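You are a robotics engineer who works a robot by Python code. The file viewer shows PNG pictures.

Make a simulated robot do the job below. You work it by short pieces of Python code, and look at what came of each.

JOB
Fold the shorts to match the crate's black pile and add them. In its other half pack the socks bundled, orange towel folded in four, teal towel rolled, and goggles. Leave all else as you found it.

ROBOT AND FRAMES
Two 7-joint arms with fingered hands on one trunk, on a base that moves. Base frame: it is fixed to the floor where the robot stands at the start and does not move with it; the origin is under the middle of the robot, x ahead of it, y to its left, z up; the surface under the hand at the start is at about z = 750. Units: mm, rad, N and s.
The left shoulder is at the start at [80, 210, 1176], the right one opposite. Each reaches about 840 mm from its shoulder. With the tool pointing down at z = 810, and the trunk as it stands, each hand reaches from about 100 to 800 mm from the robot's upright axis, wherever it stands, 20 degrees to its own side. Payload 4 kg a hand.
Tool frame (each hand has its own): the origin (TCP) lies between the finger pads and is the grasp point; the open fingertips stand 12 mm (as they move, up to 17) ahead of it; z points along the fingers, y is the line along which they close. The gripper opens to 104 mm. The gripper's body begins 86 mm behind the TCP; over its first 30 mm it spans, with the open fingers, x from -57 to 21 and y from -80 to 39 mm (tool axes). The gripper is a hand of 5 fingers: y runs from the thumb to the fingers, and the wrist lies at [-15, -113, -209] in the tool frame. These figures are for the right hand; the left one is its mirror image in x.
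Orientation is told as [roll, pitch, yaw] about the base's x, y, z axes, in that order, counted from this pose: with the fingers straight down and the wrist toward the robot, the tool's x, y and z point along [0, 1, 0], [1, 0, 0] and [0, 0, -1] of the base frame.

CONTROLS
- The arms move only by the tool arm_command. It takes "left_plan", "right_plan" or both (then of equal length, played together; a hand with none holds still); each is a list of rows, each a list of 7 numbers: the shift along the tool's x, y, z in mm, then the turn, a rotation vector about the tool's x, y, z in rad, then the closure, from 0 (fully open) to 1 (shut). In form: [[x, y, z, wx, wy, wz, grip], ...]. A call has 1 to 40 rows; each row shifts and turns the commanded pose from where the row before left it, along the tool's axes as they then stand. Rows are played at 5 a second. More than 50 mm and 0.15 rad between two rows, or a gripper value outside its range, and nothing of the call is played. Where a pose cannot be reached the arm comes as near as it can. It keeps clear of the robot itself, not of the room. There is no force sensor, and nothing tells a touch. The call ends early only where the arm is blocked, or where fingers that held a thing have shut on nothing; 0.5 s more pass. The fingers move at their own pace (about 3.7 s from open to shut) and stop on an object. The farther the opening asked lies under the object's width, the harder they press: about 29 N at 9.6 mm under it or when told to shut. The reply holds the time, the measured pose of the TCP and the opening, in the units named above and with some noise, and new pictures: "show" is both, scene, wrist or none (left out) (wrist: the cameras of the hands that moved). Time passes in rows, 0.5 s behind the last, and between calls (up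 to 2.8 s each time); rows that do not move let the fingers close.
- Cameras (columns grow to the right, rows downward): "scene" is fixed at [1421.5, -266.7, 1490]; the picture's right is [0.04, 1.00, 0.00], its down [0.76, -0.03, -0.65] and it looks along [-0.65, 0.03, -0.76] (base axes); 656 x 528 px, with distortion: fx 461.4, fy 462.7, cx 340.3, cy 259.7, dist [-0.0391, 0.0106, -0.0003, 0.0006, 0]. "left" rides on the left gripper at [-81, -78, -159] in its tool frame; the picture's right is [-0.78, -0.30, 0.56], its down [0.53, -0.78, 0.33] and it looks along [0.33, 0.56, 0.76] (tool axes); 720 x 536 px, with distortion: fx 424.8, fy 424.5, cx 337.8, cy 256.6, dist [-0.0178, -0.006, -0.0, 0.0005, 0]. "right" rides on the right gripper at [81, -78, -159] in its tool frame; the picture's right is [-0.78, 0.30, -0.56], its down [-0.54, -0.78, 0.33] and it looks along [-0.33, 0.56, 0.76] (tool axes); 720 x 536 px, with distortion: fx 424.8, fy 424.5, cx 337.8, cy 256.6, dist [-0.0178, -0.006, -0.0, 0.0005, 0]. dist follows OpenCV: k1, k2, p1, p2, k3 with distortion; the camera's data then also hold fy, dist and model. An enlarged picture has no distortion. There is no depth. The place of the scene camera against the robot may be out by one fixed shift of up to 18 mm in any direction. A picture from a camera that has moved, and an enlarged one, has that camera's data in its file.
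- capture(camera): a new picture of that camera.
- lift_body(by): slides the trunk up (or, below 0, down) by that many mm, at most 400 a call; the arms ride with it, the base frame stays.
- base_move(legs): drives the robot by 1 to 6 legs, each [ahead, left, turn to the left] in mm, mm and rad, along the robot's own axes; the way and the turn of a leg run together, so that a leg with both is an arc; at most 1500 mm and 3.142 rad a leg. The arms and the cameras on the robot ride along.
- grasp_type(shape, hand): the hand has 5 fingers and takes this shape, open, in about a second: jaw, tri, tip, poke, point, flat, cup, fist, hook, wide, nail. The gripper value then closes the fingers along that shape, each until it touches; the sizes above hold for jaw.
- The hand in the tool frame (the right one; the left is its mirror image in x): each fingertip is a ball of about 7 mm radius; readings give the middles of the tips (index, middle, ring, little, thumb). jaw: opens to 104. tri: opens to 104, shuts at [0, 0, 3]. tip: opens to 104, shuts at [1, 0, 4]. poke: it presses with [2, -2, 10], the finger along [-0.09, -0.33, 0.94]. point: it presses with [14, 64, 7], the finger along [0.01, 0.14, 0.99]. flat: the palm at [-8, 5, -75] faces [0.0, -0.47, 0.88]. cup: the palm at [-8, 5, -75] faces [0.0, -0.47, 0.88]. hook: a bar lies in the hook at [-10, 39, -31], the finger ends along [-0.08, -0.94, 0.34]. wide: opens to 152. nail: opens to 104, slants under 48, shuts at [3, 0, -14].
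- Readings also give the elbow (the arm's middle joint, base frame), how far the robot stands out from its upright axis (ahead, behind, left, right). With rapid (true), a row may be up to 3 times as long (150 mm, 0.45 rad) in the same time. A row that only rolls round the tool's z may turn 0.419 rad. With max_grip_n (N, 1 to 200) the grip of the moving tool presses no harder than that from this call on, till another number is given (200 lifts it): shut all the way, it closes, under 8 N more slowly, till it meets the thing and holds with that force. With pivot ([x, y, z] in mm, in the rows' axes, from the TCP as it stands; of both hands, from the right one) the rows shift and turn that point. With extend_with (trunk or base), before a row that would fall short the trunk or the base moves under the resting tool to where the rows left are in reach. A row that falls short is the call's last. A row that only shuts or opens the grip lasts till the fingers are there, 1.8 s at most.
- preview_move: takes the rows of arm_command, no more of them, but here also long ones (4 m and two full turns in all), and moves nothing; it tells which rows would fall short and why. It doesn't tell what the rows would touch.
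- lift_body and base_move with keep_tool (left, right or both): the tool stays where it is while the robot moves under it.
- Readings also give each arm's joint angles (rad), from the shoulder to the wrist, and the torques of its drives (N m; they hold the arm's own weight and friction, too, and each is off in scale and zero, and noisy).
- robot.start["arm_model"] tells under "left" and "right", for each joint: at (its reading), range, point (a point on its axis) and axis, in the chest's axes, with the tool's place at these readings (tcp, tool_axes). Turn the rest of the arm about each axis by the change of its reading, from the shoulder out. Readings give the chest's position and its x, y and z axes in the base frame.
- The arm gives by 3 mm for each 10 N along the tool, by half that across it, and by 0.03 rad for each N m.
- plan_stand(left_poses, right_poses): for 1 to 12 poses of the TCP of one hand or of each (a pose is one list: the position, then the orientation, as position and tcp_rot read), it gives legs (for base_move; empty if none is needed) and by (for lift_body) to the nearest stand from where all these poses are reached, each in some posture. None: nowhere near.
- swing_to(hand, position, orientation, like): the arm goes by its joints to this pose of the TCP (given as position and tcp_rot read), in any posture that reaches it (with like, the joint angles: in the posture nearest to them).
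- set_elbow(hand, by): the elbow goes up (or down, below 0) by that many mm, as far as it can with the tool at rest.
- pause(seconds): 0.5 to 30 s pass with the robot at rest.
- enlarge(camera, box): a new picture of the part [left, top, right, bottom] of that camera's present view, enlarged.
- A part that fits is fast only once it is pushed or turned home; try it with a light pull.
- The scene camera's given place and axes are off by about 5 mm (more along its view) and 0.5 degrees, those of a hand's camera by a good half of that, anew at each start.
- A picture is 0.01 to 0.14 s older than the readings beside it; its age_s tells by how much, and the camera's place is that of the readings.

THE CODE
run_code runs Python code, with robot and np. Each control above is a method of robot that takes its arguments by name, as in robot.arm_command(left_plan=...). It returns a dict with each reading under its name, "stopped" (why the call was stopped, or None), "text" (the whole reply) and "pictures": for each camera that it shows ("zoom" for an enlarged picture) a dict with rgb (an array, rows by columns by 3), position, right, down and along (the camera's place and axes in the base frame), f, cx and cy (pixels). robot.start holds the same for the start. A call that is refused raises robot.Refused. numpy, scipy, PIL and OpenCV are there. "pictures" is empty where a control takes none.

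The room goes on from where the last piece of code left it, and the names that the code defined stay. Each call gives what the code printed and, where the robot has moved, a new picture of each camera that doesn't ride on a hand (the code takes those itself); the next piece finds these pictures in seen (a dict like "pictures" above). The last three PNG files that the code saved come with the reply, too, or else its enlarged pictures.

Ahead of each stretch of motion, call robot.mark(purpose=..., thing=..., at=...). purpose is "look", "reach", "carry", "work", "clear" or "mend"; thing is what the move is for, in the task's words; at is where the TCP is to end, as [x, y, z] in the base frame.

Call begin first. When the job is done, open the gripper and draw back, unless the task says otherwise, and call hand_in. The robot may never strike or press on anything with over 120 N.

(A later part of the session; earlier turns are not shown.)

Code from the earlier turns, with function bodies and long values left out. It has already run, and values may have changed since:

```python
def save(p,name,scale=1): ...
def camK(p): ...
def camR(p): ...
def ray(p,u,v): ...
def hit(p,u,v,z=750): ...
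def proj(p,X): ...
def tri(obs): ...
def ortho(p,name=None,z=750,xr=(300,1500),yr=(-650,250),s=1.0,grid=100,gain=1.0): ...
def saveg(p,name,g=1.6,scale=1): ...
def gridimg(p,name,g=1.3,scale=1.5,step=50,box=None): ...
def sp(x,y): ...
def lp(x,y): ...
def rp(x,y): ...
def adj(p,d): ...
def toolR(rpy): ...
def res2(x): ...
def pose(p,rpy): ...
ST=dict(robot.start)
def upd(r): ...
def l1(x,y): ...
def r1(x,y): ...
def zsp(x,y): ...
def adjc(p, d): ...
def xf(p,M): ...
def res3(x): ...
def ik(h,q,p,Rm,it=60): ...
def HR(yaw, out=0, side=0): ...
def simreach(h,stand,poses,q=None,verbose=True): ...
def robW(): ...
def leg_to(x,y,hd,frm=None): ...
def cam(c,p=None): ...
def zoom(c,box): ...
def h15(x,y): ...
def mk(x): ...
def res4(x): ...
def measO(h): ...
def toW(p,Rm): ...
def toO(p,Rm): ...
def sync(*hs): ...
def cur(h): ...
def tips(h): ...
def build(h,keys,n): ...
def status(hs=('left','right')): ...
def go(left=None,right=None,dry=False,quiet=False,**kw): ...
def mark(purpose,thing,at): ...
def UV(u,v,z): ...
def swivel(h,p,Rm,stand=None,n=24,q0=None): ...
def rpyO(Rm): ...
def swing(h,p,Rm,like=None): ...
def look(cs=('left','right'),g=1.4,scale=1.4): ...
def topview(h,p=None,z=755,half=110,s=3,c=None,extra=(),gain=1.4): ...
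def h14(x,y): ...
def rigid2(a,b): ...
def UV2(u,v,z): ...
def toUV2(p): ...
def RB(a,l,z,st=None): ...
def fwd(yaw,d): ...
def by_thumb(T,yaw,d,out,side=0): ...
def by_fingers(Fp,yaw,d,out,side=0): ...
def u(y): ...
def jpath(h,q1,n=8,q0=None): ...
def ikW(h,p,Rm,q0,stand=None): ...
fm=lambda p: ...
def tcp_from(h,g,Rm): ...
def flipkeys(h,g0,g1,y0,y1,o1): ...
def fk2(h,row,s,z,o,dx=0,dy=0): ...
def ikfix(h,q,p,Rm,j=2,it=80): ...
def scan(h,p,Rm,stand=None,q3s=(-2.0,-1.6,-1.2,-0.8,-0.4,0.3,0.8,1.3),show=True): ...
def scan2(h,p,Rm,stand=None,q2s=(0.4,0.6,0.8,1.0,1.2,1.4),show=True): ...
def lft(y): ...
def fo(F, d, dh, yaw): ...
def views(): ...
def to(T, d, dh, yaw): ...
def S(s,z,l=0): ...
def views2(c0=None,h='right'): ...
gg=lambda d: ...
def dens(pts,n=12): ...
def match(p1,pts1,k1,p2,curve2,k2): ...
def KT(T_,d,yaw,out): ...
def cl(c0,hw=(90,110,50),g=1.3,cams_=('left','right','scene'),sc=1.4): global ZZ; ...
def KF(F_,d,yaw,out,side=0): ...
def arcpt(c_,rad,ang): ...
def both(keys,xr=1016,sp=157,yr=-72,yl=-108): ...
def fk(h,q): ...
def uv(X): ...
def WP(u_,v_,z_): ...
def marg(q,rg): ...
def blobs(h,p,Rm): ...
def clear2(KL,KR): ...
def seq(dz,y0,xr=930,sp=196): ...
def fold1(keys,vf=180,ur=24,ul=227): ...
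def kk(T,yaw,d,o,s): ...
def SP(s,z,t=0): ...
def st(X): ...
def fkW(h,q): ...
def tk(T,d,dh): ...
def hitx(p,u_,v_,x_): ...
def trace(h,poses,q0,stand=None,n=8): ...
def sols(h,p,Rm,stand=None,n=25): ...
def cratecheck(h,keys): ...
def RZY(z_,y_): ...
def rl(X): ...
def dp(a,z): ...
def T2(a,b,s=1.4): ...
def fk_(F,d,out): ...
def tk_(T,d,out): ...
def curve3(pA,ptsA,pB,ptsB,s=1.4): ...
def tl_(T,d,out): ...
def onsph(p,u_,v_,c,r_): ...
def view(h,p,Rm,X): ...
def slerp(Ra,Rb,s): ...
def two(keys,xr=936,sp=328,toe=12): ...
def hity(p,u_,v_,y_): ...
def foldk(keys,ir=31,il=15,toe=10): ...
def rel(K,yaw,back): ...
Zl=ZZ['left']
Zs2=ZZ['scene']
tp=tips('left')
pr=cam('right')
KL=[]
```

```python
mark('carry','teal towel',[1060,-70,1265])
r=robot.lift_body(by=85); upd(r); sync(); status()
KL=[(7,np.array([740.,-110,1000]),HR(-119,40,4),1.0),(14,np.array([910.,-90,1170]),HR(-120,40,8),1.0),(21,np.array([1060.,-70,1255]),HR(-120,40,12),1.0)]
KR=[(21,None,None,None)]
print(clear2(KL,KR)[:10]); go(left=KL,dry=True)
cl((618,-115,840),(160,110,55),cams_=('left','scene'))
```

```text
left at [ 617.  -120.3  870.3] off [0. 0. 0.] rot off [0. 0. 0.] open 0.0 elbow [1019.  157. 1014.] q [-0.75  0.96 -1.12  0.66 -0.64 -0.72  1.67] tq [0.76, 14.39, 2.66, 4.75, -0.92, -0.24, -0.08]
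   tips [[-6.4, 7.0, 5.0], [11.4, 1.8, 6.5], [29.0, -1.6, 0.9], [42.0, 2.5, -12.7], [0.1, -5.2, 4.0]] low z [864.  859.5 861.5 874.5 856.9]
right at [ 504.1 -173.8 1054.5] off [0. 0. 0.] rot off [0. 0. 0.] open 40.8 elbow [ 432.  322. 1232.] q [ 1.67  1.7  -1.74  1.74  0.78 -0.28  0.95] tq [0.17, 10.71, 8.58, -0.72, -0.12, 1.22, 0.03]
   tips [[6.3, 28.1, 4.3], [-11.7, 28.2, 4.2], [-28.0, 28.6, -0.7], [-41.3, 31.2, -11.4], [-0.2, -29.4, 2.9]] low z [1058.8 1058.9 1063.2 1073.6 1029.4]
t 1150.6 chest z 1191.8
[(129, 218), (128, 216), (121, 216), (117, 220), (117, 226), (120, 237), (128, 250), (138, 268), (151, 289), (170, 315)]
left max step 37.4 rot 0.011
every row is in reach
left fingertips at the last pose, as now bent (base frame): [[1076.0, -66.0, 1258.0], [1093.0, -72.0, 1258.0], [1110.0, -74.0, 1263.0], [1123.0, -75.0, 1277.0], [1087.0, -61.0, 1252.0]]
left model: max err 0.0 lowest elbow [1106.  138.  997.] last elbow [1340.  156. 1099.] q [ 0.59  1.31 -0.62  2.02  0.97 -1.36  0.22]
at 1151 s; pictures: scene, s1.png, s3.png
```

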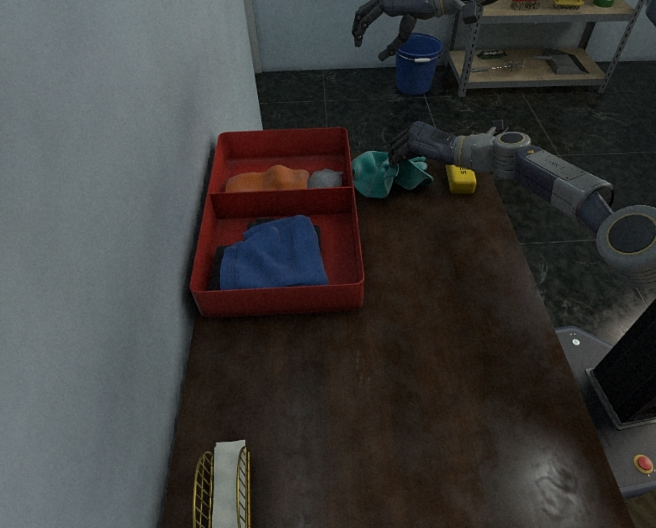

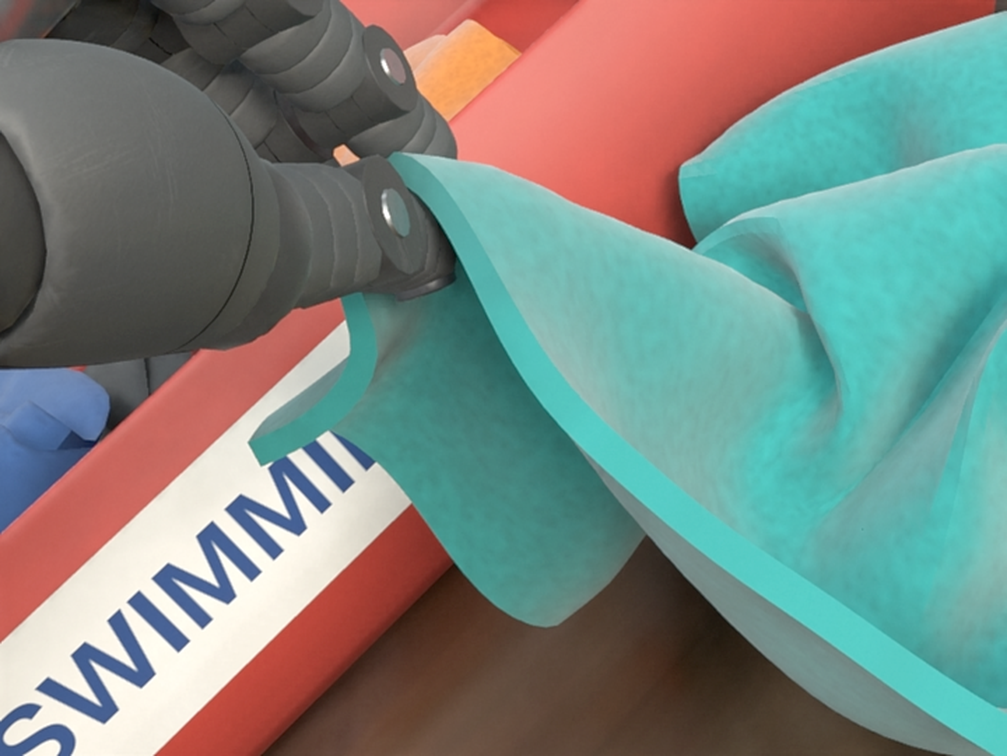

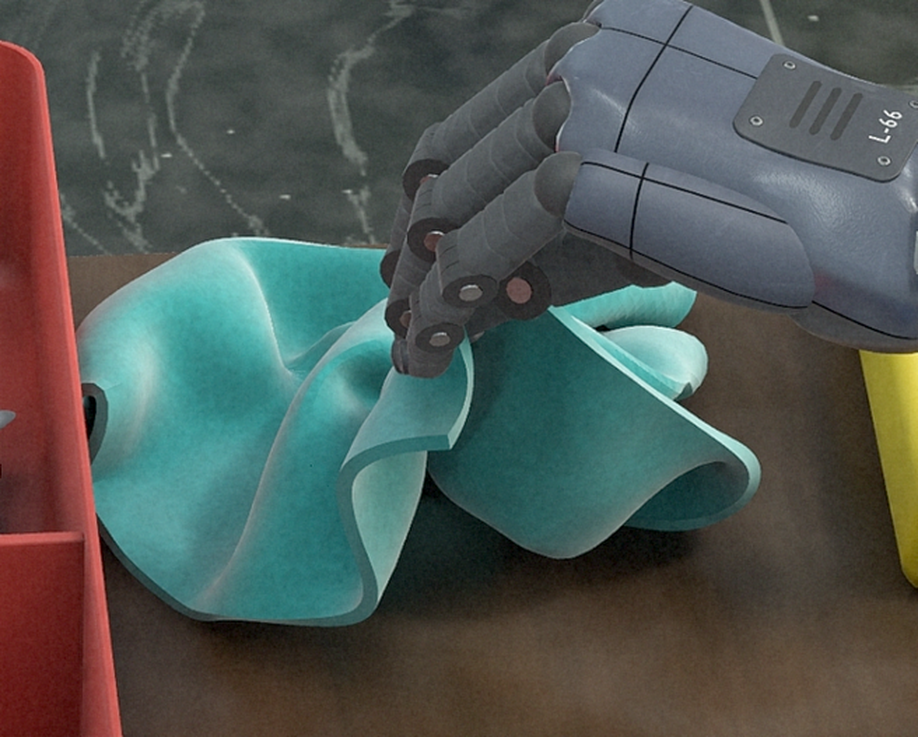

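```python
r=go(left=KL)
Zs=zoom('scene',[230,80,560,345]); saveg(Zs,'s3.png',1.4,1.4)
pl=cam('left'); saveg(pl,'s1.png',1.3,1.3)
```

```text
left at [1059.1  -72.4 1258.6] off [-0.9 -2.4  3.6] rot off [ 0.  -0.5 -0.3] open 0.0 elbow [1338.  151. 1103.] q [ 0.57  1.32 -0.6   2.01  0.97 -1.38  0.21] tq [-0.04, 9.39, 3.37, 0.03, -0.79, 1.34, 0.03]
   tips [[-6.4, 7.0, 5.0], [11.4, 1.8, 6.5], [29.0, -1.6, 0.9], [42.0, 2.5, -12.7], [0.1, -5.2, 4.0]] low z [1250.8 1250.3 1256.1 1271.7 1245.4]
t 1155.9 chest z 1193.4
at 1157 s; pictures: scene, s3.png, s1.png
```

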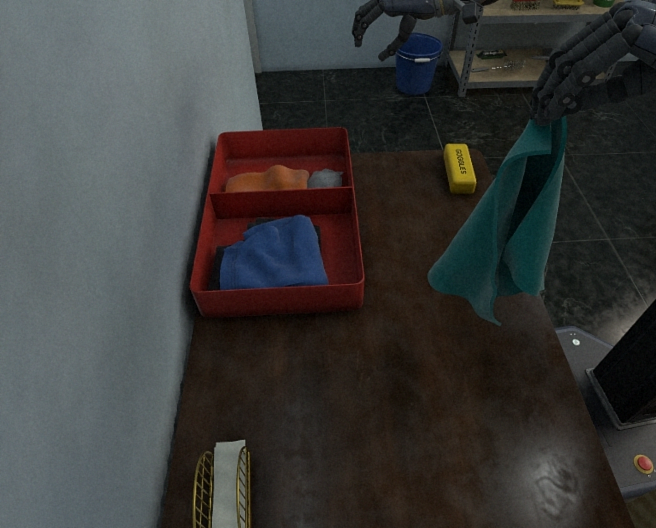

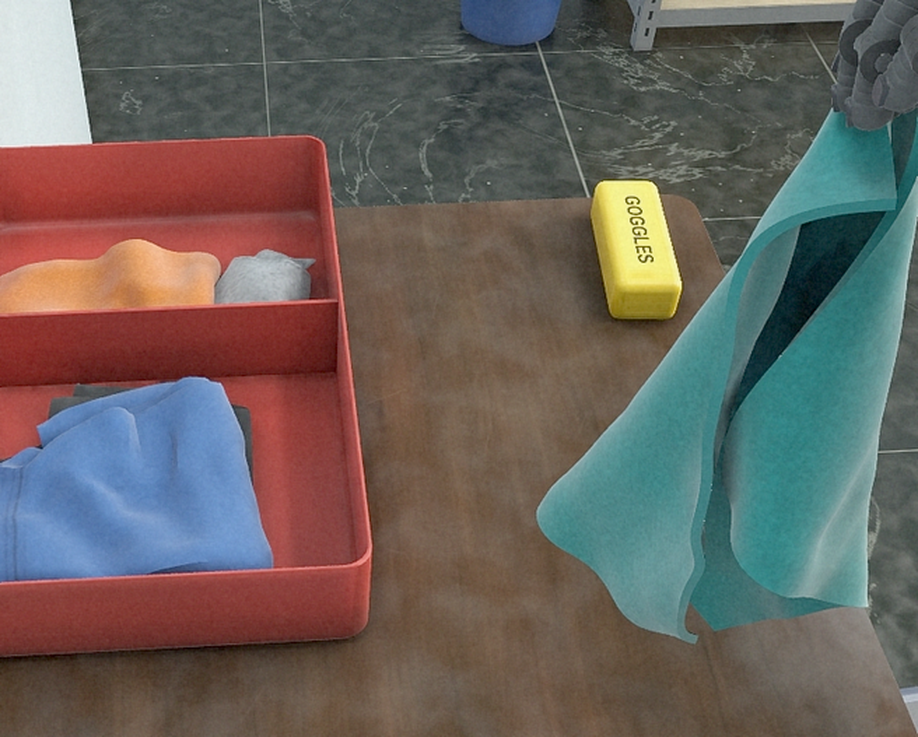

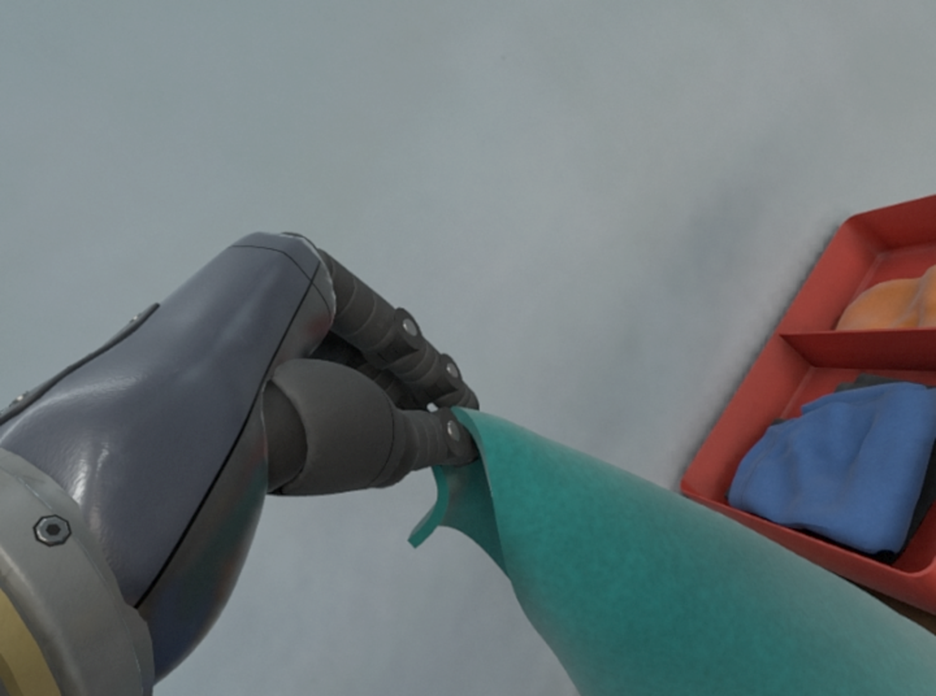

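```python
Zs=zoom('scene',[390,110,610,335]); saveg(Zs,'s3.png',1.5,1.4)
Zs3=zoom('scene',[460,230,570,335]); saveg(Zs3,'s2.png',1.5,1.4)
pr=cam('right'); saveg(pr,'s1.png',1.3,1.0)
```

```text
at 1161 s; pictures: s3.png, s2.png, s1.png
```

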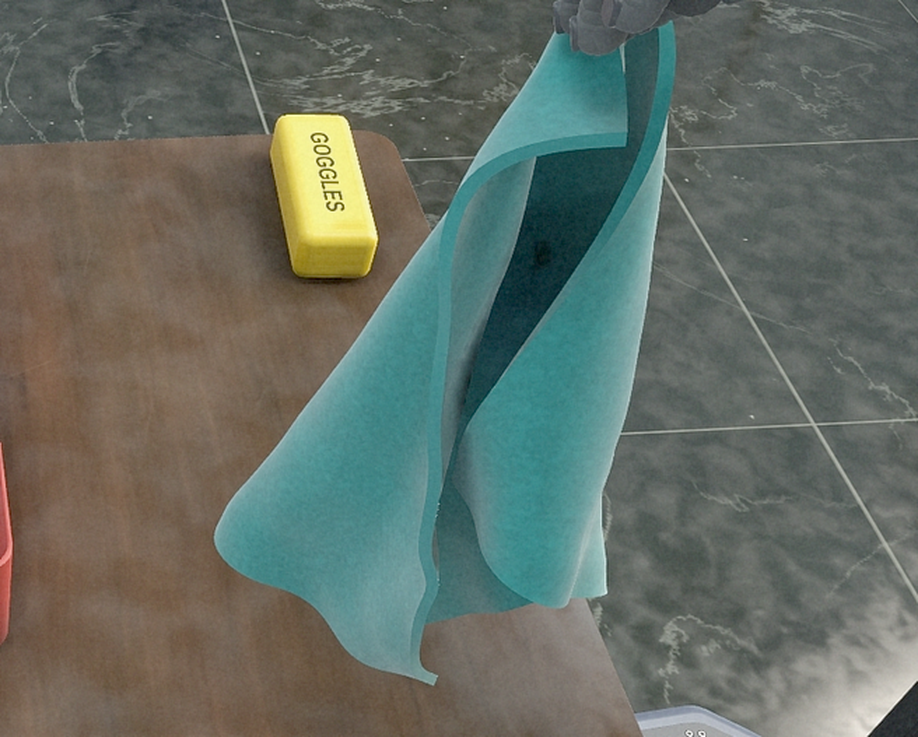

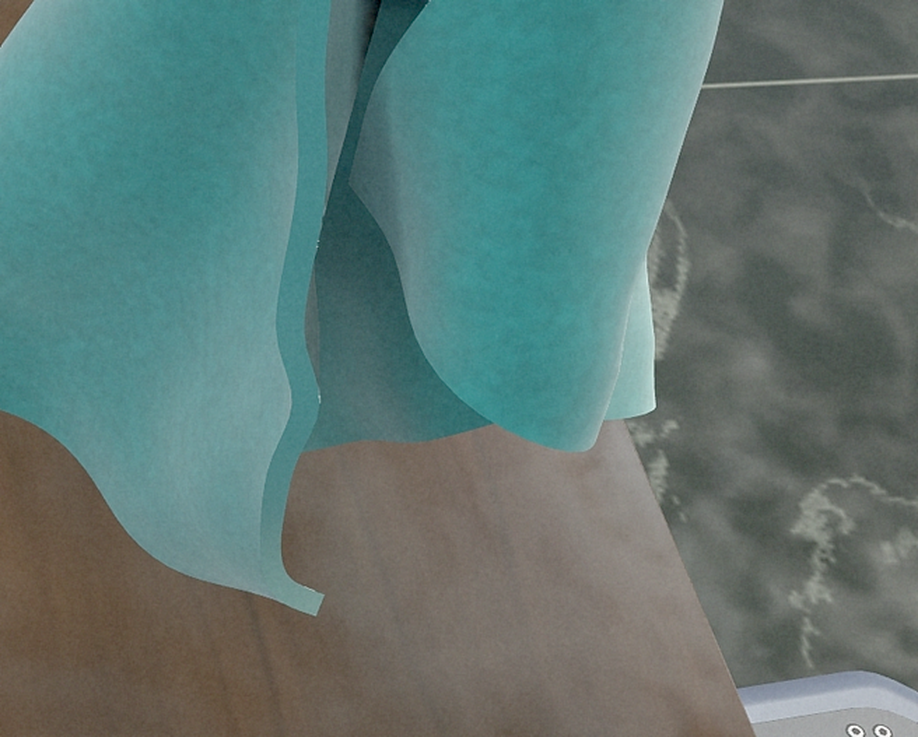

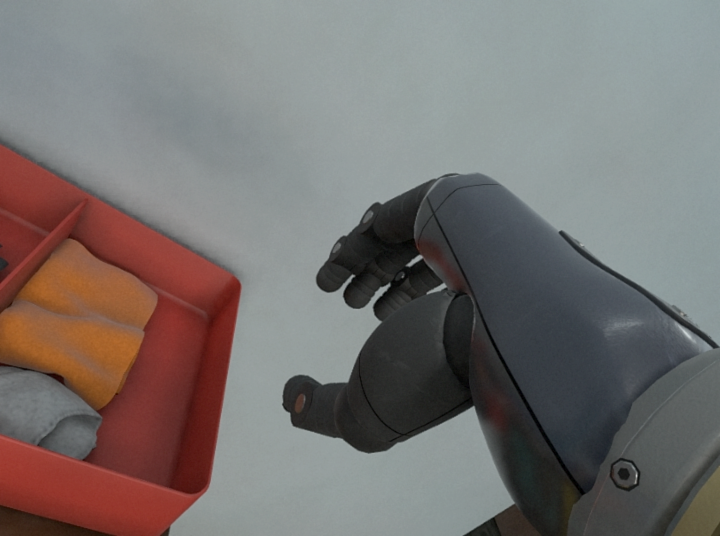

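```python
P0=cur('left')[0]
for nm,uv in [('K1',(627,140)),('K2',(435,682)),('K4',(455,478)),('lobeL',(217,545)),('lobeR',(607,595)),('lobeR2',(560,605))]:
    print(nm,[ (hitx(Zs,uv[0]/1.4,uv[1]/1.4,x_).round(), round(np.linalg.norm(hitx(Zs,uv[0]/1.4,uv[1]/1.4,x_)-P0))) for x_ in (1020,1060,1100,1130)])
qL=np.array(ST['left_joint angles'])
for p,Rm in [((1060,-100,1180),HR(-110,0,28)),((1060,-100,1160),HR(-110,-12,28)),((1080,-120,1160),HR(-100,-5,28))]:
    trace('left',[cur('left'),(np.array(p,float),Rm)],qL)
```

```text
K1 [(array([1020.,  -27., 1176.]), 98), (array([1060.,  -52., 1207.]), 51), (array([1100.,  -77., 1237.]), 44), (array([1130.,  -95., 1260.]), 75)]
K2 [(array([1020.,   -9.,  851.]), 411), (array([1060.,  -35.,  914.]), 343), (array([1100.,  -62.,  977.]), 281), (array([1130.,  -82., 1024.]), 241)]
K4 [(array([1020.,  -40., 1007.]), 253), (array([1060.,  -63., 1054.]), 201), (array([1100.,  -87., 1102.]), 159), (array([1130., -104., 1137.]), 141)]
lobeL [(array([1020., -134.,  968.]), 297), (array([1060., -148., 1019.]), 249), (array([1100., -162., 1070.]), 210), (array([1130., -172., 1109.]), 192)]
lobeR [(array([1020.,   54.,  919.]), 360), (array([1060.,   21.,  976.]), 294), (array([1100.,  -12., 1032.]), 234), (array([1130.,  -36., 1074.]), 197)]
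lobeR2 [(array([1020.,   34.,  913.]), 360), (array([1060.,    3.,  970.]), 295), (array([1100.,  -28., 1027.]), 236), (array([1130.,  -51., 1069.]), 199)]
   [1060. -100. 1180.] err 0.0 [ 0.25  1.68 -1.02  1.58  0.87 -1.89  0.39] elbow [1271.   92. 1218.]
   [1060. -100. 1160.] err 0.0 [ 0.18  1.77 -1.16  1.39  1.01 -1.93  0.42] elbow [1253.   88. 1245.]
   [1080. -120. 1160.] err 0.0 [ 0.19  1.68 -1.08  1.4   0.81 -1.95  0.45] elbow [1255.   85. 1217.]
at 1161 s; pictures: none, as the robot has not moved
```

```python
KL=[(14,np.array([1060.,-90,1180]),HR(-115,6,28),1.0)]
KR=[(6,np.array([640.,-160,1030]),HR(-91,28,20),gg(56)),(14,np.array([830.,-110,990]),HR(-88,22,48),gg(56))]
go(left=KL,right=KR,dry=True); print(clear2(KL,KR)[-2:])
for X in [(1060,-90,1180),(1060,-90,980),(1000,-60,980),(1060,-90,820)]: print(view('right',KR[-1][1],KR[-1][2],X))
```

```text
left max step 5.5 rot 0.049
right max step 26.3 rot 0.064
every row is in reach
left fingertips at the last pose, as now bent (base frame): [[1081.0, -87.0, 1177.0], [1097.0, -89.0, 1184.0], [1110.0, -90.0, 1196.0], [1115.0, -94.0, 1214.0], [1090.0, -78.0, 1180.0]]
right fingertips at the last pose, as now bent (base frame): [[860.0, -133.0, 1000.0], [849.0, -134.0, 988.0], [834.0, -135.0, 978.0], [816.0, -133.0, 975.0], [868.0, -80.0, 982.0]]
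left model: max err 0.0 lowest elbow [1338.  150. 1106.] last elbow [1295.  103. 1197.] q [ 0.34  1.62 -0.96  1.74  0.87 -1.81  0.33]
right model: max err 0.0 lowest elbow [ 494.  276. 1010.] last elbow [ 494.  276. 1010.] q [ 1.46  0.9  -1.73  2.08  0.44 -0.61  1.4 ]
[(190, 319), (173, 299)]
(-711, -106, 106)
(-104, 391, 221)
(-58, 448, 187)
(60, 525, 313)
at 1161 s; pictures: scene
```

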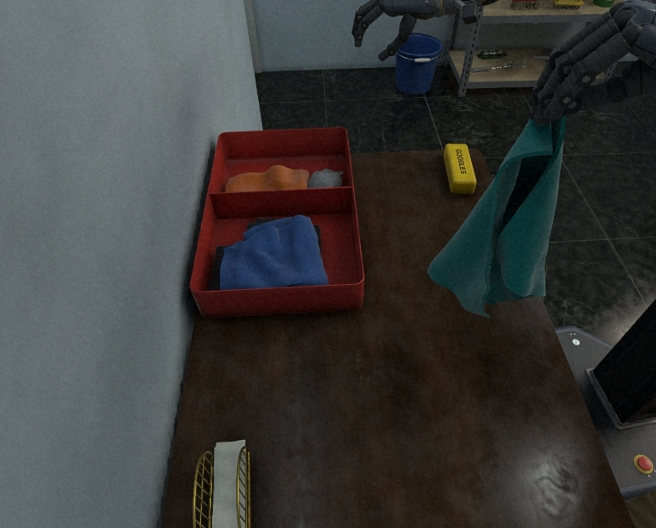

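```python
mark('work','teal towel',[1060,-90,1180])
r=go(left=KL)
Zs=zoom('scene',[380,140,600,365]); saveg(Zs,'s3.png',1.5,1.4)
pl=cam('left'); saveg(pl,'s1.png',1.3,1.3)
```

```text
left at [1058.5  -92.  1184. ] off [-1.5 -2.   4. ] rot off [ 0.1 -0.4 -0.2] open 0.0 elbow [1295.  103. 1203.] q [ 0.34  1.64 -0.96  1.73  0.89 -1.81  0.33] tq [0.31, 10.83, 4.32, -0.08, -1.16, 0.55, 0.04]
   tips [[-6.4, 7.8, 4.6], [11.4, 1.8, 6.5], [29.0, -1.6, 0.9], [42.0, 2.5, -12.7], [0.1, -5.2, 4.0]] low z [1170.6 1176.9 1189.8 1208.3 1173.1]
t 1164.1 chest z 1192.5
at 1165 s; pictures: scene, s3.png, s1.png
```

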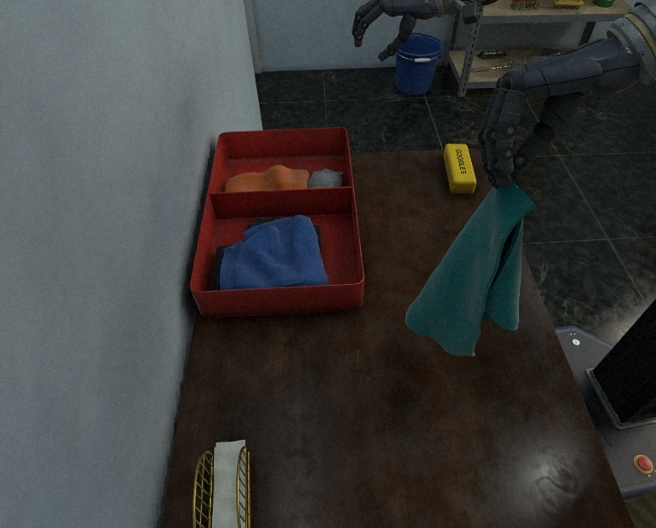

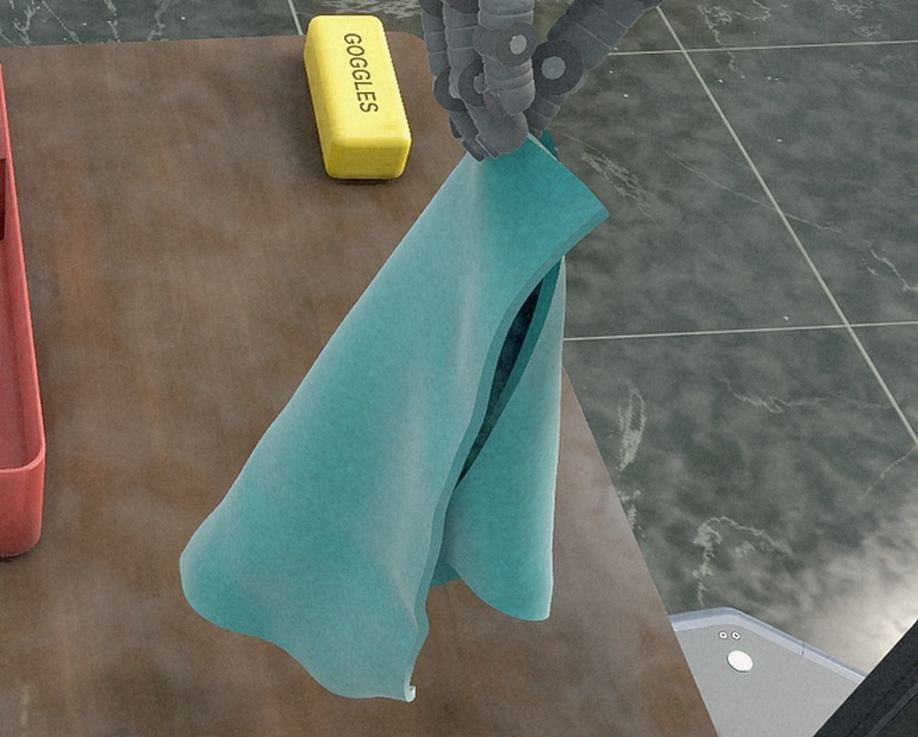

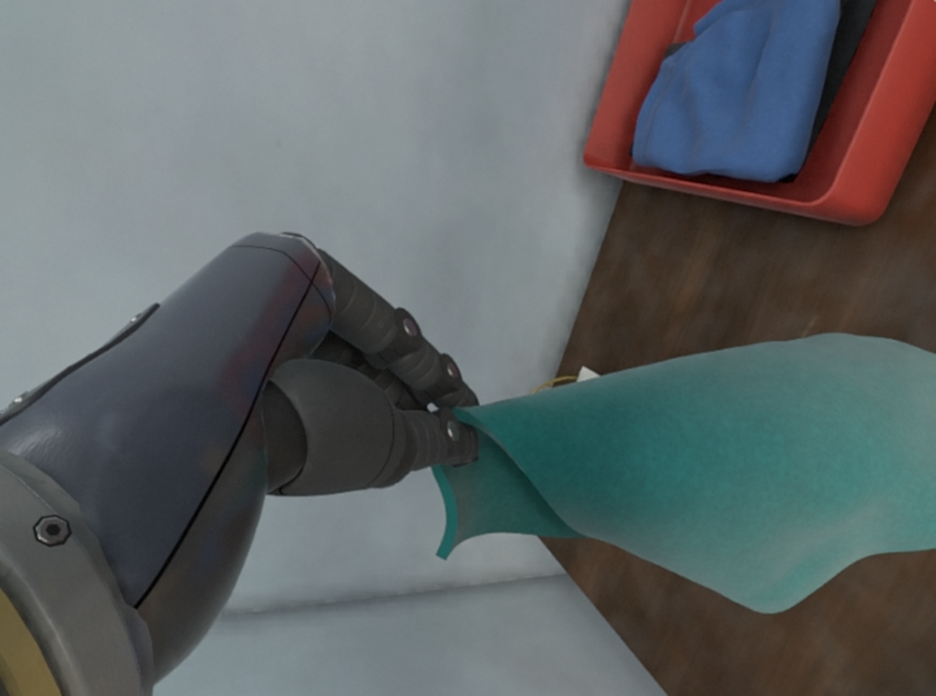

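```python
qL=np.array(ST['left_joint angles']); qR=np.array(ST['right_joint angles'])
A_=lambda *a: np.array(a,float)
print('left'); 
qL2=trace('left',[cur('left'),(A_(1040,-120,1185),HR(-38,8,28)),(A_(1120,-170,1040),HR(-20,-5,30)),(A_(1115,-130,990),HR(-15,-10,30)),(A_(1110,0,790),HR(-12,-25,10))],qL)
print('right')
qR2=trace('right',[cur('right'),(A_(680,-140,1000),HR(-93,28,25)),(A_(890,-40,905),HR(-95,22,60)),(A_(1020,-70,895),HR(-95,22,60)),(A_(830,-110,1040),HR(-95,22,10)),(A_(815,85,790),HR(-98,5,0))],qR)
print('ridge')
trace('left',[(A_(1110,0,790),HR(-12,-25,10)),(A_(1090,0,762),HR(-22,1,-10))],qL2)
trace('right',[(A_(815,85,790),HR(-98,5,0)),(A_(930,-60,830),HR(-50,5,5)),(A_(1055,-165,762),HR(-2,1,10))],qR2)
```

```text
left
   [1040. -120. 1185.] err 0.3 [-0.41  2.13 -2.4   0.67  1.69 -1.98  1.22] elbow [1088.  125. 1366.]
   [1120. -170. 1040.] err 12.8 [-0.28  1.7  -2.08  0.21  1.46 -1.98  1.26] elbow [1117.   68. 1242.]
   [1115. -130.  990.] err 10.7 [-0.25  1.7  -2.5   0.33  2.02 -1.95  1.44] elbow [1121.   69. 1248.]
   [1110.    0.  790.] err 0.0 [ 0.18  1.74 -2.5   1.44  1.92 -0.97  2.25] elbow [1244.   88. 1260.]
right
   [ 680. -140. 1000.] err 0.0 [ 1.61  1.18 -1.68  2.03  0.49 -0.62  1.22] elbow [ 450.  306. 1080.]
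   [890. -40. 905.] err 0.3 [ 1.82  0.65 -2.46  2.05 -0.7  -0.5   2.28] elbow [537. 348. 964.]
   [1020.  -70.  895.] err 0.0 [ 1.56  0.12 -2.26  1.79 -0.75 -0.6   1.99] elbow [676. 319. 897.]
   [ 830. -110. 1040.] err 10.3 [ 1.83 -1.12 -1.75  2.18 -0.65 -1.08 -0.49] elbow [ 997.  293. 1060.]
   [815.  85. 790.] err 0.0 [ 0.99 -1.03 -0.65  2.18 -0.34 -0.59 -0.33] elbow [ 923.  492. 1051.]
ridge
   [1090.    0.  762.] err 0.2 [ 0.16  1.35 -2.26  1.62  0.86 -1.5   2.92] elbow [1243.   84. 1141.]
   [930. -60. 830.] err 31.5 [ 1.73 -0.65 -1.5   1.81 -0.02 -1.36 -0.93] elbow [858. 326. 922.]
   [1055. -165.  762.] err 265.0 [ 1.73 -0.82 -1.53  1.33 -0.12 -1.59 -1.57] elbow [912. 324. 955.]
at 1165 s; pictures: none, as the robot has not moved
```

```python
def best(h,p,Rm,stand=None,k=2):
    S=[s for s in sols(h,A_(*p),Rm,stand) if s[1][1]>0.3]
    print(h,p,'none' if not S else '')
    for m,q,el in S[:k]: print('    m %.2f'%m,q.round(2),el.round())
best('left',(1060,-60,1185),HR(-45,25,20))
best('left',(1100,-40,1185),HR(-50,30,10))
best('left',(1150,-100,1030),HR(-30,0,20))
best('left',(1110,0,790),HR(-20,-20,10))
best('left',(1090,0,762),HR(-22,1,-10))
best('right',(1055,-165,762),HR(-2,1,10))
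best('right',(1055,-165,762),HR(-15,1,10))
best('right',(815,85,790),HR(-98,5,0))
best('right',(1020,-70,895),HR(-95,22,60))
```

```text
left (1060, -60, 1185) 
    m 0.39 [-1.17  1.25  0.56  1.47 -1.8  -1.62  0.19] [ 897.  233. 1084.]
    m 0.34 [-1.53  1.73  1.28  1.47  0.58  1.13 -2.61] [ 849.  334. 1236.]
left (1100, -40, 1185) 
    m 0.23 [-0.89  1.02  0.17  1.84 -1.38 -1.78  0.08] [ 973.  188. 1020.]
    m 0.07 [-0.7   1.01 -0.05  1.84 -1.25 -1.93  0.12] [1012.  159. 1017.]
left (1150, -100, 1030) 
    m 0.57 [-0.97  1.52  1.35  1.19 -2.09 -1.44  0.58] [ 909.  179. 1173.]
    m 0.56 [-0.98  1.61  1.48  1.19 -2.23 -1.37  0.63] [ 906.  182. 1203.]
left (1110, 0, 790) 
    m 0.69 [-1.1   1.28  1.87  1.47 -1.65 -1.14  0.75] [ 895.  217. 1113.]
    m 0.53 [-1.04  1.43  2.04  1.47 -1.84 -0.98  0.78] [ 898.  196. 1159.]
left (1090, 0, 762) 
    m 0.26 [ 0.35  1.07 -2.01  1.62 -2.61  1.71 -0.48] [1283.  134. 1057.]
    m 0.21 [ 0.43  0.89 -1.87  1.62  0.31 -1.79  2.48] [1286.  173. 1008.]
right (1055, -165, 762) none
right (1055, -165, 762) 
    m 0.35 [-0.06  1.23 -1.96  0.39 -0.58  0.83  2.03] [ 764.   28. 1100.]
    m 0.35 [-0.06  1.11 -1.34  0.39  1.88 -0.92 -1.02] [ 757.   45. 1056.]
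right (815, 85, 790) none
right (1020, -70, 895) 
    m 0.29 [-1.57  1.22  2.27  1.79  0.77 -0.76 -0.97] [1010.  363. 1102.]
    m 0.12 [ 0.13  1.43 -2.45  1.79 -0.21 -1.43 -2.81] [ 713.   12. 1166.]
at 1165 s; pictures: none, as the robot has not moved
```

```python
print('left')
qL2=trace('left',[cur('left'),(A_(1030,-70,1180),HR(-78,20,20)),(A_(1160,-140,1100),HR(-65,10,25)),(A_(1215,-215,1020),HR(-55,5,25)),(A_(1235,-160,980),HR(-52,0,25)),(A_(1256,-92,775),HR(-50,-22,5))],qL)
print('right')
qR2=trace('right',[cur('right'),(A_(700,-150,1000),HR(-100,28,25)),(A_(960,20,905),HR(-120,15,58)),(A_(1055,-35,890),HR(-120,15,58)),(A_(940,-90,990),HR(-108,20,30)),(A_(915,-90,1020),HR(-102,22,12)),(A_(935,-20,980),HR(-102,15,10)),(A_(960,60,775),HR(-102,10,5))],qR)
```

```text
left
   [1030.  -70. 1180.] err 0.0 [ 0.19  1.92 -1.33  1.73  0.91 -1.95  1.2 ] elbow [1252.  101. 1292.]
   [1160. -140. 1100.] err 0.0 [ 0.36  1.77 -1.5   1.46  0.86 -1.81  1.08] elbow [1300.  113. 1251.]
   [1215. -215. 1020.] err 0.0 [ 0.23  1.62 -1.61  0.95  0.8  -1.63  1.01] elbow [1267.   89. 1208.]
   [1235. -160.  980.] err 0.1 [ 0.37  1.55 -1.61  1.15  0.83 -1.72  1.13] elbow [1305.  109. 1188.]
   [1256.  -92.  775.] err 0.0 [ 0.7   1.14 -1.62  1.14  0.91 -1.32  1.12] elbow [1359.  193. 1067.]
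right
   [ 700. -150. 1000.] err 0.0 [ 1.48  1.05 -1.62  2.06  0.26 -0.87  1.37] elbow [ 470.  274. 1044.]
   [960.  20. 905.] err 0.2 [ 1.15  0.38 -2.45  2.02 -0.98 -1.49  2.5 ] elbow [615. 257. 920.]
   [1055.  -35.  890.] err 0.0 [ 1.23 -0.18 -2.12  1.65 -1.22 -1.05  2.26] elbow [760. 346. 896.]
   [940. -90. 990.] err 0.0 [ 1.69 -0.47 -2.12  2.04 -0.77 -1.18  0.84] elbow [855. 328. 921.]
   [ 915.  -90. 1020.] err 0.2 [ 1.83 -0.64 -2.24  2.04 -0.88 -1.31  0.39] elbow [898. 304. 945.]
   [935. -20. 980.] err 0.3 [ 1.59 -0.51 -2.21  2.12 -0.93 -1.49  0.54] elbow [861. 341. 925.]
   [960.  60. 775.] err 0.0 [ 1.12  0.12 -2.24  1.79 -0.71 -1.54  1.47] elbow [679. 297. 897.]
at 1165 s; pictures: none, as the robot has not moved
```

```python
def fam(h,p,Rm,stand=None,n=60):
    S=[s for s in sols(h,A_(*p),Rm,stand,n) if s[1][1]>0.1 and s[1][2]<0]
    S=sorted(S,key=lambda s:s[1][1]); print(h,p,len(S))
    last=-9
    for m,q,el in S:
        if q[1]-last>0.15: print('    m %.2f'%m,q.round(2),el.round()); last=q[1]
fam('right',(950,-100,890),HR(-115,20,55))
fam('right',(950,-100,890),HR(-100,20,55))
fam('left',(930,-140,1180),HR(-80,20,20))
fam('left',(950,-130,1170),HR(-70,25,20))
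```

```text
right (950, -100, 890) 8
    m 0.61 [ 1.22  0.15 -1.95  1.8   2.25  0.95 -1.  ] [673. 303. 898.]
    m 0.43 [ 0.82  0.54 -1.89  1.8   2.43  1.24 -0.69] [612. 200. 939.]
right (950, -100, 890) 15
    m 0.26 [ 1.61  0.21 -2.15  1.85 -0.5  -0.61  1.75] [653. 321. 902.]
    m 0.55 [ 1.32  0.36 -2.    1.85 -0.56 -0.7   1.99] [615. 285. 916.]
    m 0.55 [ 1.01  0.7  -2.01  1.85 -0.58 -0.9   2.43] [561. 198. 970.]
    m 0.27 [ 0.88  0.88 -2.08  1.85  2.59  1.01 -0.5 ] [ 552.  150. 1010.]
    m 0.06 [ 0.69  1.14 -2.21  1.85 -0.46 -1.16  2.94] [ 566.   85. 1079.]
    m 0.07 [ 0.34  1.49 -2.49  1.85 -0.24 -1.33 -2.86] [ 652.   21. 1185.]
left (930, -140, 1180) 25
    m 0.16 [-0.69  1.27 -0.23  1.26 -0.68 -1.85  0.26] [ 999.  124. 1085.]
    m 0.06 [-0.25  1.62 -1.11  1.26  0.34 -1.95  0.84] [1127.   64. 1200.]
    m 0.14 [-0.19  1.78 -1.34  1.26  0.62 -1.87  1.  ] [1146.   69. 1252.]
    m 0.23 [-0.17  1.94 -1.55  1.26  0.87 -1.76  1.12] [1154.   83. 1300.]
    m 0.03 [-0.19  2.13 -1.83  1.26 -1.99  1.6  -1.92] [1148.  112. 1357.]
left (950, -130, 1170) 19
    m 0.21 [-0.81  1.18 -0.08  1.3  -0.98 -1.79  0.27] [ 977.  153. 1060.]
    m 0.10 [-0.18  1.89 -1.56  1.3  -2.39  1.91 -1.9 ] [1149.   78. 1286.]
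    m 0.05 [-0.22  2.11 -1.88  1.3  -2.05  1.73 -1.76] [1141.  110. 1353.]
at 1165 s; pictures: none, as the robot has not moved
```

```python
KL=[(14,A_(960,-120,1182),HR(-80,22,22),1.0)]
KR=[(6,A_(640,-140,1010),HR(-94,28,18),gg(56)),(14,A_(815,-50,935),HR(-98,22,48),gg(56))]
go(left=KL,right=KR,dry=True); print(clear2(KL,KR)[-2:])
for X in [(990,-90,885),(960,-120,980),(900,-80,950),(960,-120,800)]: print(view('right',KR[-1][1],KR[-1][2],X))
```

```text
left max step 7.5 rot 0.040
right max step 27.7 rot 0.066
every row is in reach
left fingertips at the last pose, as now bent (base frame): [[985.0, -124.0, 1181.0], [1000.0, -117.0, 1185.0], [1013.0, -108.0, 1194.0], [1021.0, -105.0, 1212.0], [989.0, -111.0, 1180.0]]
right fingertips at the last pose, as now bent (base frame): [[838.0, -74.0, 945.0], [827.0, -73.0, 932.0], [813.0, -71.0, 922.0], [795.0, -66.0, 920.0], [855.0, -22.0, 927.0]]
left model: max err 0.3 lowest elbow [1289.  100. 1202.] last elbow [1168.   66. 1226.] q [-0.11  1.7  -1.23  1.43  0.5  -1.98  0.93]
right model: max err 0.2 lowest elbow [517. 359. 984.] last elbow [505. 358. 997.] q [ 1.84  0.82 -2.25  2.21 -0.25 -0.61  1.84]
[(137, 298), (151, 295)]
(57, 390, 259)
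(42, 224, 227)
(153, 297, 210)
(171, 420, 331)
at 1166 s; pictures: scene
```

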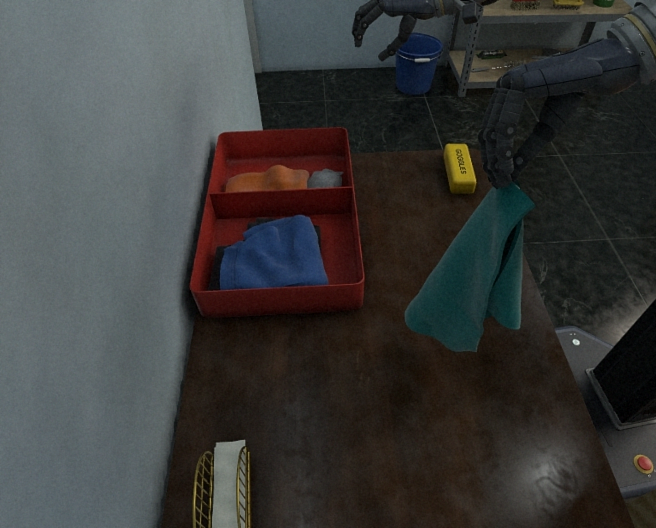

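```python
mark('reach','teal towel',[985,-95,890])
KL=[(14,A_(965,-125,1182),HR(-80,28,20),1.0)]
KR=[(6,A_(650,-145,1005),HR(-94,28,18),gg(56)),(14,A_(835,-60,925),HR(-100,24,48),gg(56))]
r=go(left=KL,right=KR)
Zs=zoom('scene',[350,110,560,320]); saveg(Zs,'s3.png',1.5,1.4)
pr=cam('right'); saveg(pr,'s2.png',1.3,1.3)
pl=cam('left'); saveg(pl,'s1.png',1.3,1.0)
```

```text
left at [ 963.7 -126.  1185.7] off [-1.3 -1.   3.7] rot off [ 0.3 -0.4 -0.5] open 0.0 elbow [1185.   66. 1217.] q [-0.06  1.67 -1.23  1.53  0.42 -1.93  0.96] tq [1.08, 11.49, 4.17, 0.34, -1.44, 0.37, 0.04]
   tips [[-7.7, 7.9, 4.3], [11.7, 2.4, 5.4], [29.0, -1.6, 0.9], [42.0, 2.5, -12.7], [0.1, -5.2, 4.0]] low z [1175.9 1179.3 1187.4 1205.  1173.1]
right at [836.5 -59.7 926.1] off [1.5 0.3 1.1] rot off [-0.2 -0.2  0.1] open 40.8 elbow [535. 351. 966.] q [ 1.83  0.67 -2.33  2.17 -0.45 -0.7   1.9 ] tq [0.13, 3.52, 3.82, 7.93, -0.42, 1.12, -0.05]
   tips [[6.3, 28.1, 4.3], [-11.7, 28.2, 4.2], [-28.0, 28.6, -0.7], [-41.4, 29.9, -12.5], [-0.2, -29.4, 2.9]] low z [928.9 915.5 906.5 904.  909.2]
t 1169.6 chest z 1192.9
at 1171 s; pictures: scene, s3.png, s2.png, s1.png
```

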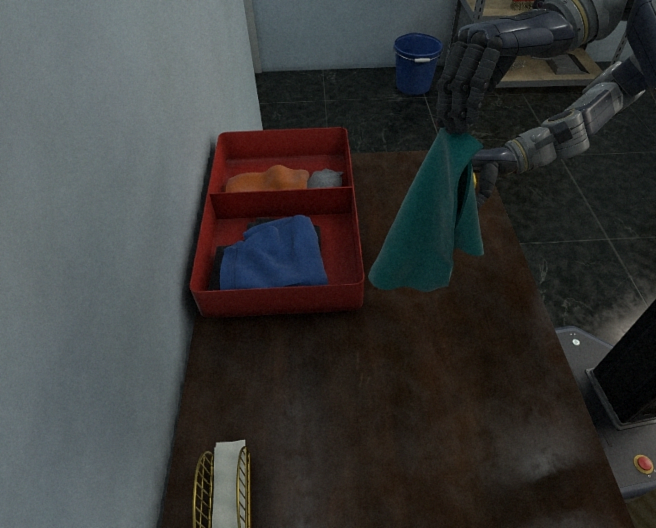

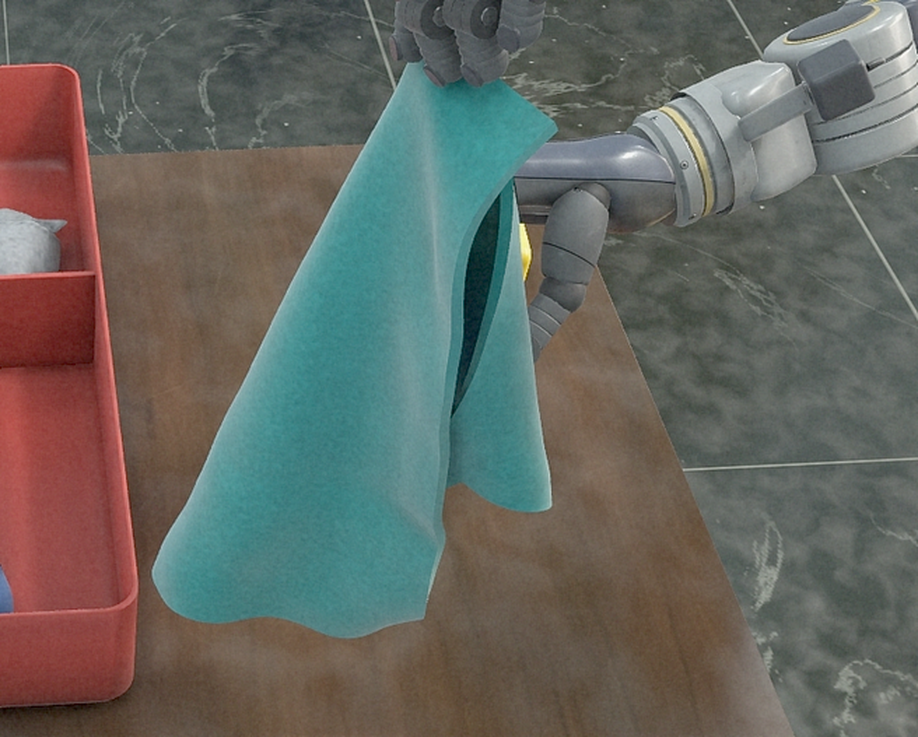

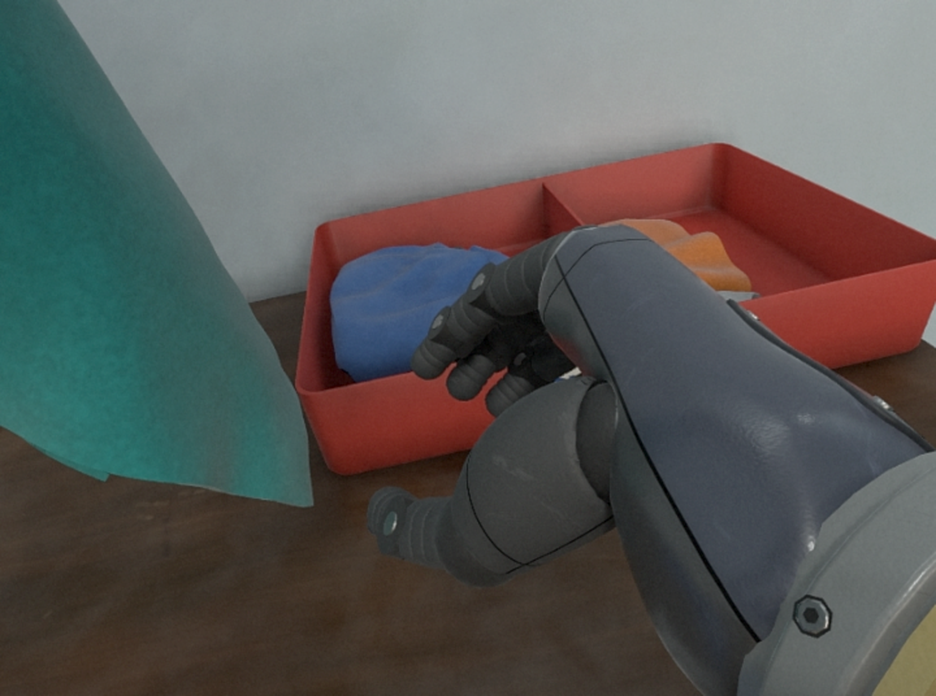

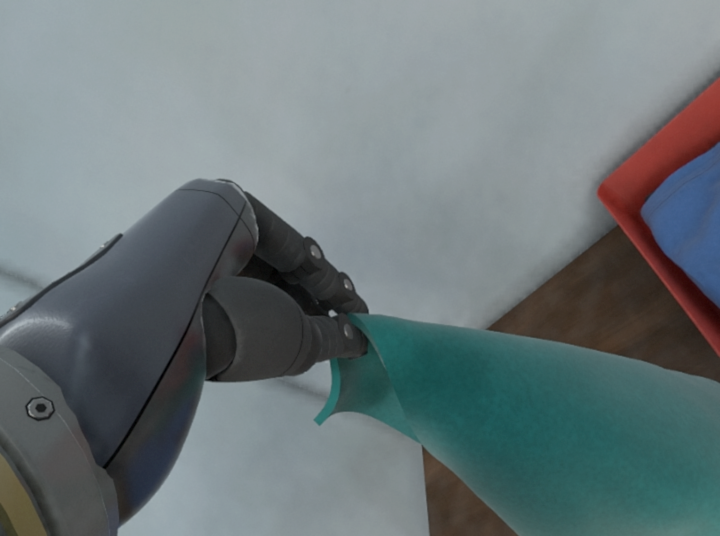

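```python
P0=cur('left')[0]+[0,0,3]
X,e=tri([(Zs,424/1.4,618/1.4),(pr,106/1.3,478/1.3)]); print('K2',X.round(),e,np.linalg.norm(X-P0))
for r_ in (340,360,380,400): print('K3',r_,onsph(pr,311/1.3,504/1.3,P0,r_))
Zr=zoom('right',[0,250,280,460]); saveg(Zr,'s2.png',1.3,1.4)
Zs=zoom('scene',[365,205,495,305]); saveg(Zs,'s3.png',1.5,1.4)
```

```text
K2 [982. -94. 899.] [np.float64(6.884268907621032), np.float64(6.88426890762098)] 287.70804572954233
K3 340 [array([ 793.,  167., 1161.]), array([ 903., -106.,  851.])]
K3 360 [array([ 785.,  187., 1183.]), array([ 910., -126.,  829.])]
K3 380 [array([ 778.,  205., 1204.]), array([ 918., -144.,  808.])]
K3 400 [array([ 771.,  223., 1224.]), array([ 925., -162.,  789.])]
at 1173 s; pictures: s2.png, s3.png
```

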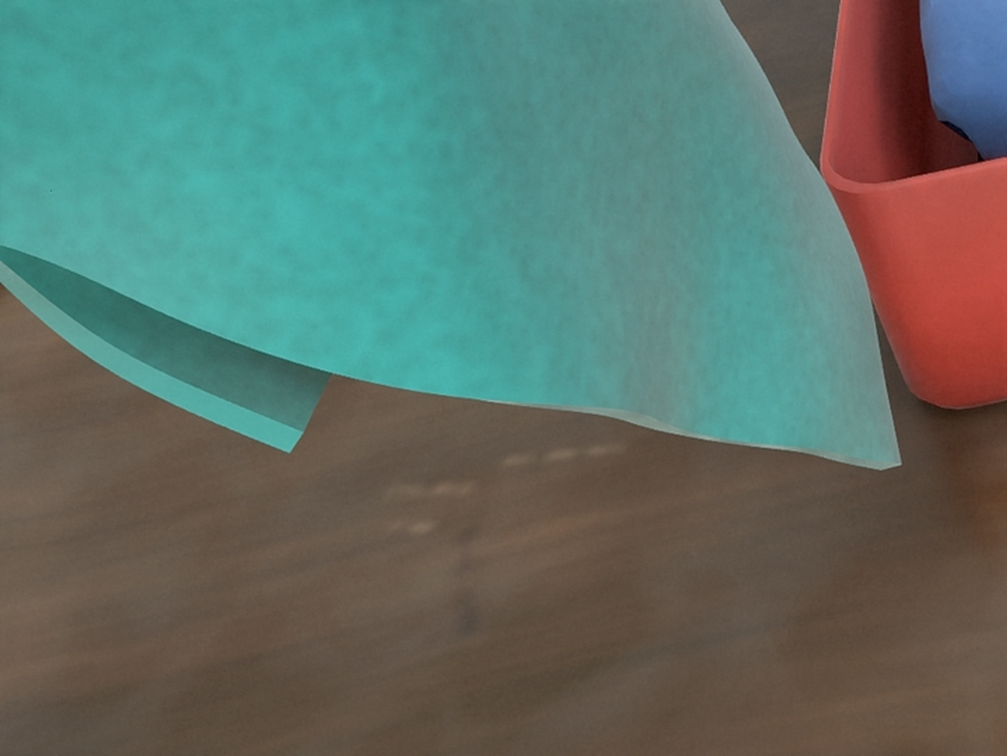

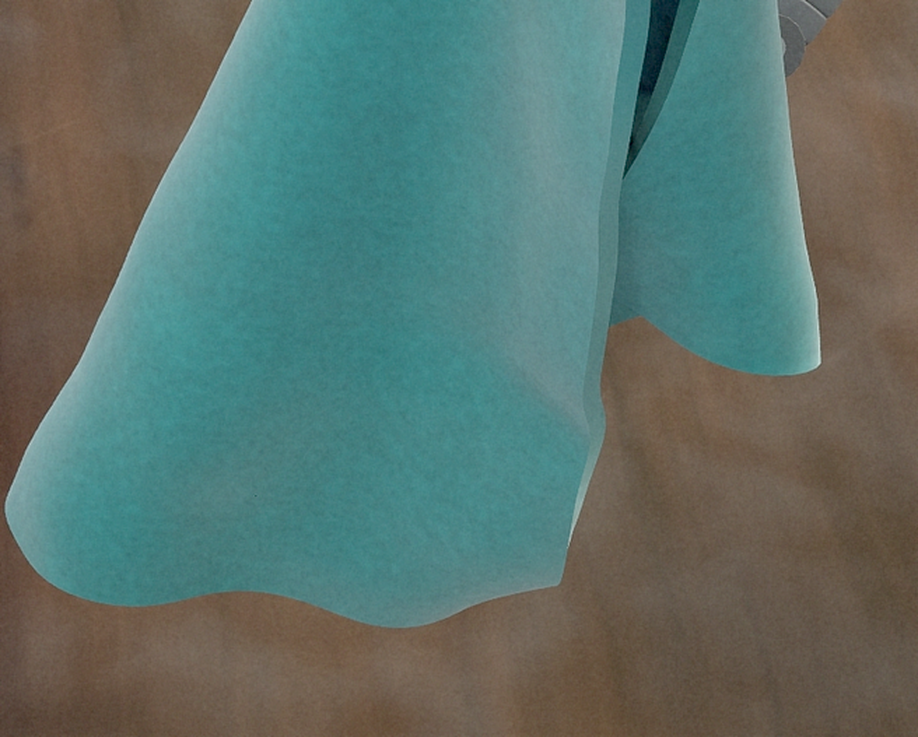

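```python
fam('left',(1020,-200,1185),HR(-62,28,20))
fam('left',(1020,-190,1200),HR(-60,35,20))
fam('right',(1035,-165,910),HR(-135,15,70))
fam('right',(1000,-85,905),HR(-135,15,70))
```

```text
left (1020, -200, 1185) 22
    m 0.36 [-0.65  1.26 -0.04  1.12 -0.99 -1.64  0.33] [1007.  121. 1083.]
    m 0.22 [-0.09  1.86 -1.56  1.12  0.64 -1.79  1.13] [1175.   77. 1278.]
left (1020, -190, 1200) 26
    m 0.44 [-0.71  1.2  -0.    1.22 -1.11 -1.57  0.3 ] [ 996.  136. 1067.]
    m 0.14 [-0.3   1.35 -0.74  1.22  2.69  1.87 -2.54] [1108.   76. 1115.]
    m 0.09 [-0.17  1.52 -1.06  1.22 -0.08 -1.92  0.82] [1150.   65. 1169.]
    m 0.13 [-0.09  1.78 -1.45  1.22  0.41 -1.88  1.1 ] [1177.   71. 1253.]
    m 0.21 [-0.08  1.93 -1.67  1.22  0.67 -1.8   1.24] [1177.   85. 1301.]
right (1035, -165, 910) 26
    m 0.89 [-0.68  0.38 -0.13  1.29  1.9   1.12 -0.49] [794. 245. 907.]
    m 0.21 [-0.14  0.54 -1.01  1.29 -0.9  -1.37  2.8 ] [749. 168. 930.]
    m 0.37 [-0.01  0.73 -1.39  1.29  2.5   1.51 -0.2 ] [735. 114. 967.]
    m 0.05 [-0.05  1.14 -1.92  1.29 -0.07 -1.66 -2.95] [ 758.   37. 1075.]
    m 0.30 [-0.2   1.39 -2.27  1.29  0.34 -1.62 -2.67] [ 810.   25. 1152.]
right (1000, -85, 905) 19
    m 0.79 [-0.9   0.13 -0.    1.56  1.85  1.22 -0.49] [744. 301. 893.]
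    m 0.56 [ 0.1   0.29 -1.24  1.56  2.08  1.45 -0.4 ] [711. 230. 905.]
    m 0.06 [ 0.04  1.03 -2.    1.56 -0.19 -1.9  -2.94] [ 732.   49. 1048.]
    m 0.15 [-0.21  1.39 -2.34  1.56  0.38 -1.86 -2.49] [ 813.   26. 1153.]
at 1173 s; pictures: none, as the robot has not moved
```

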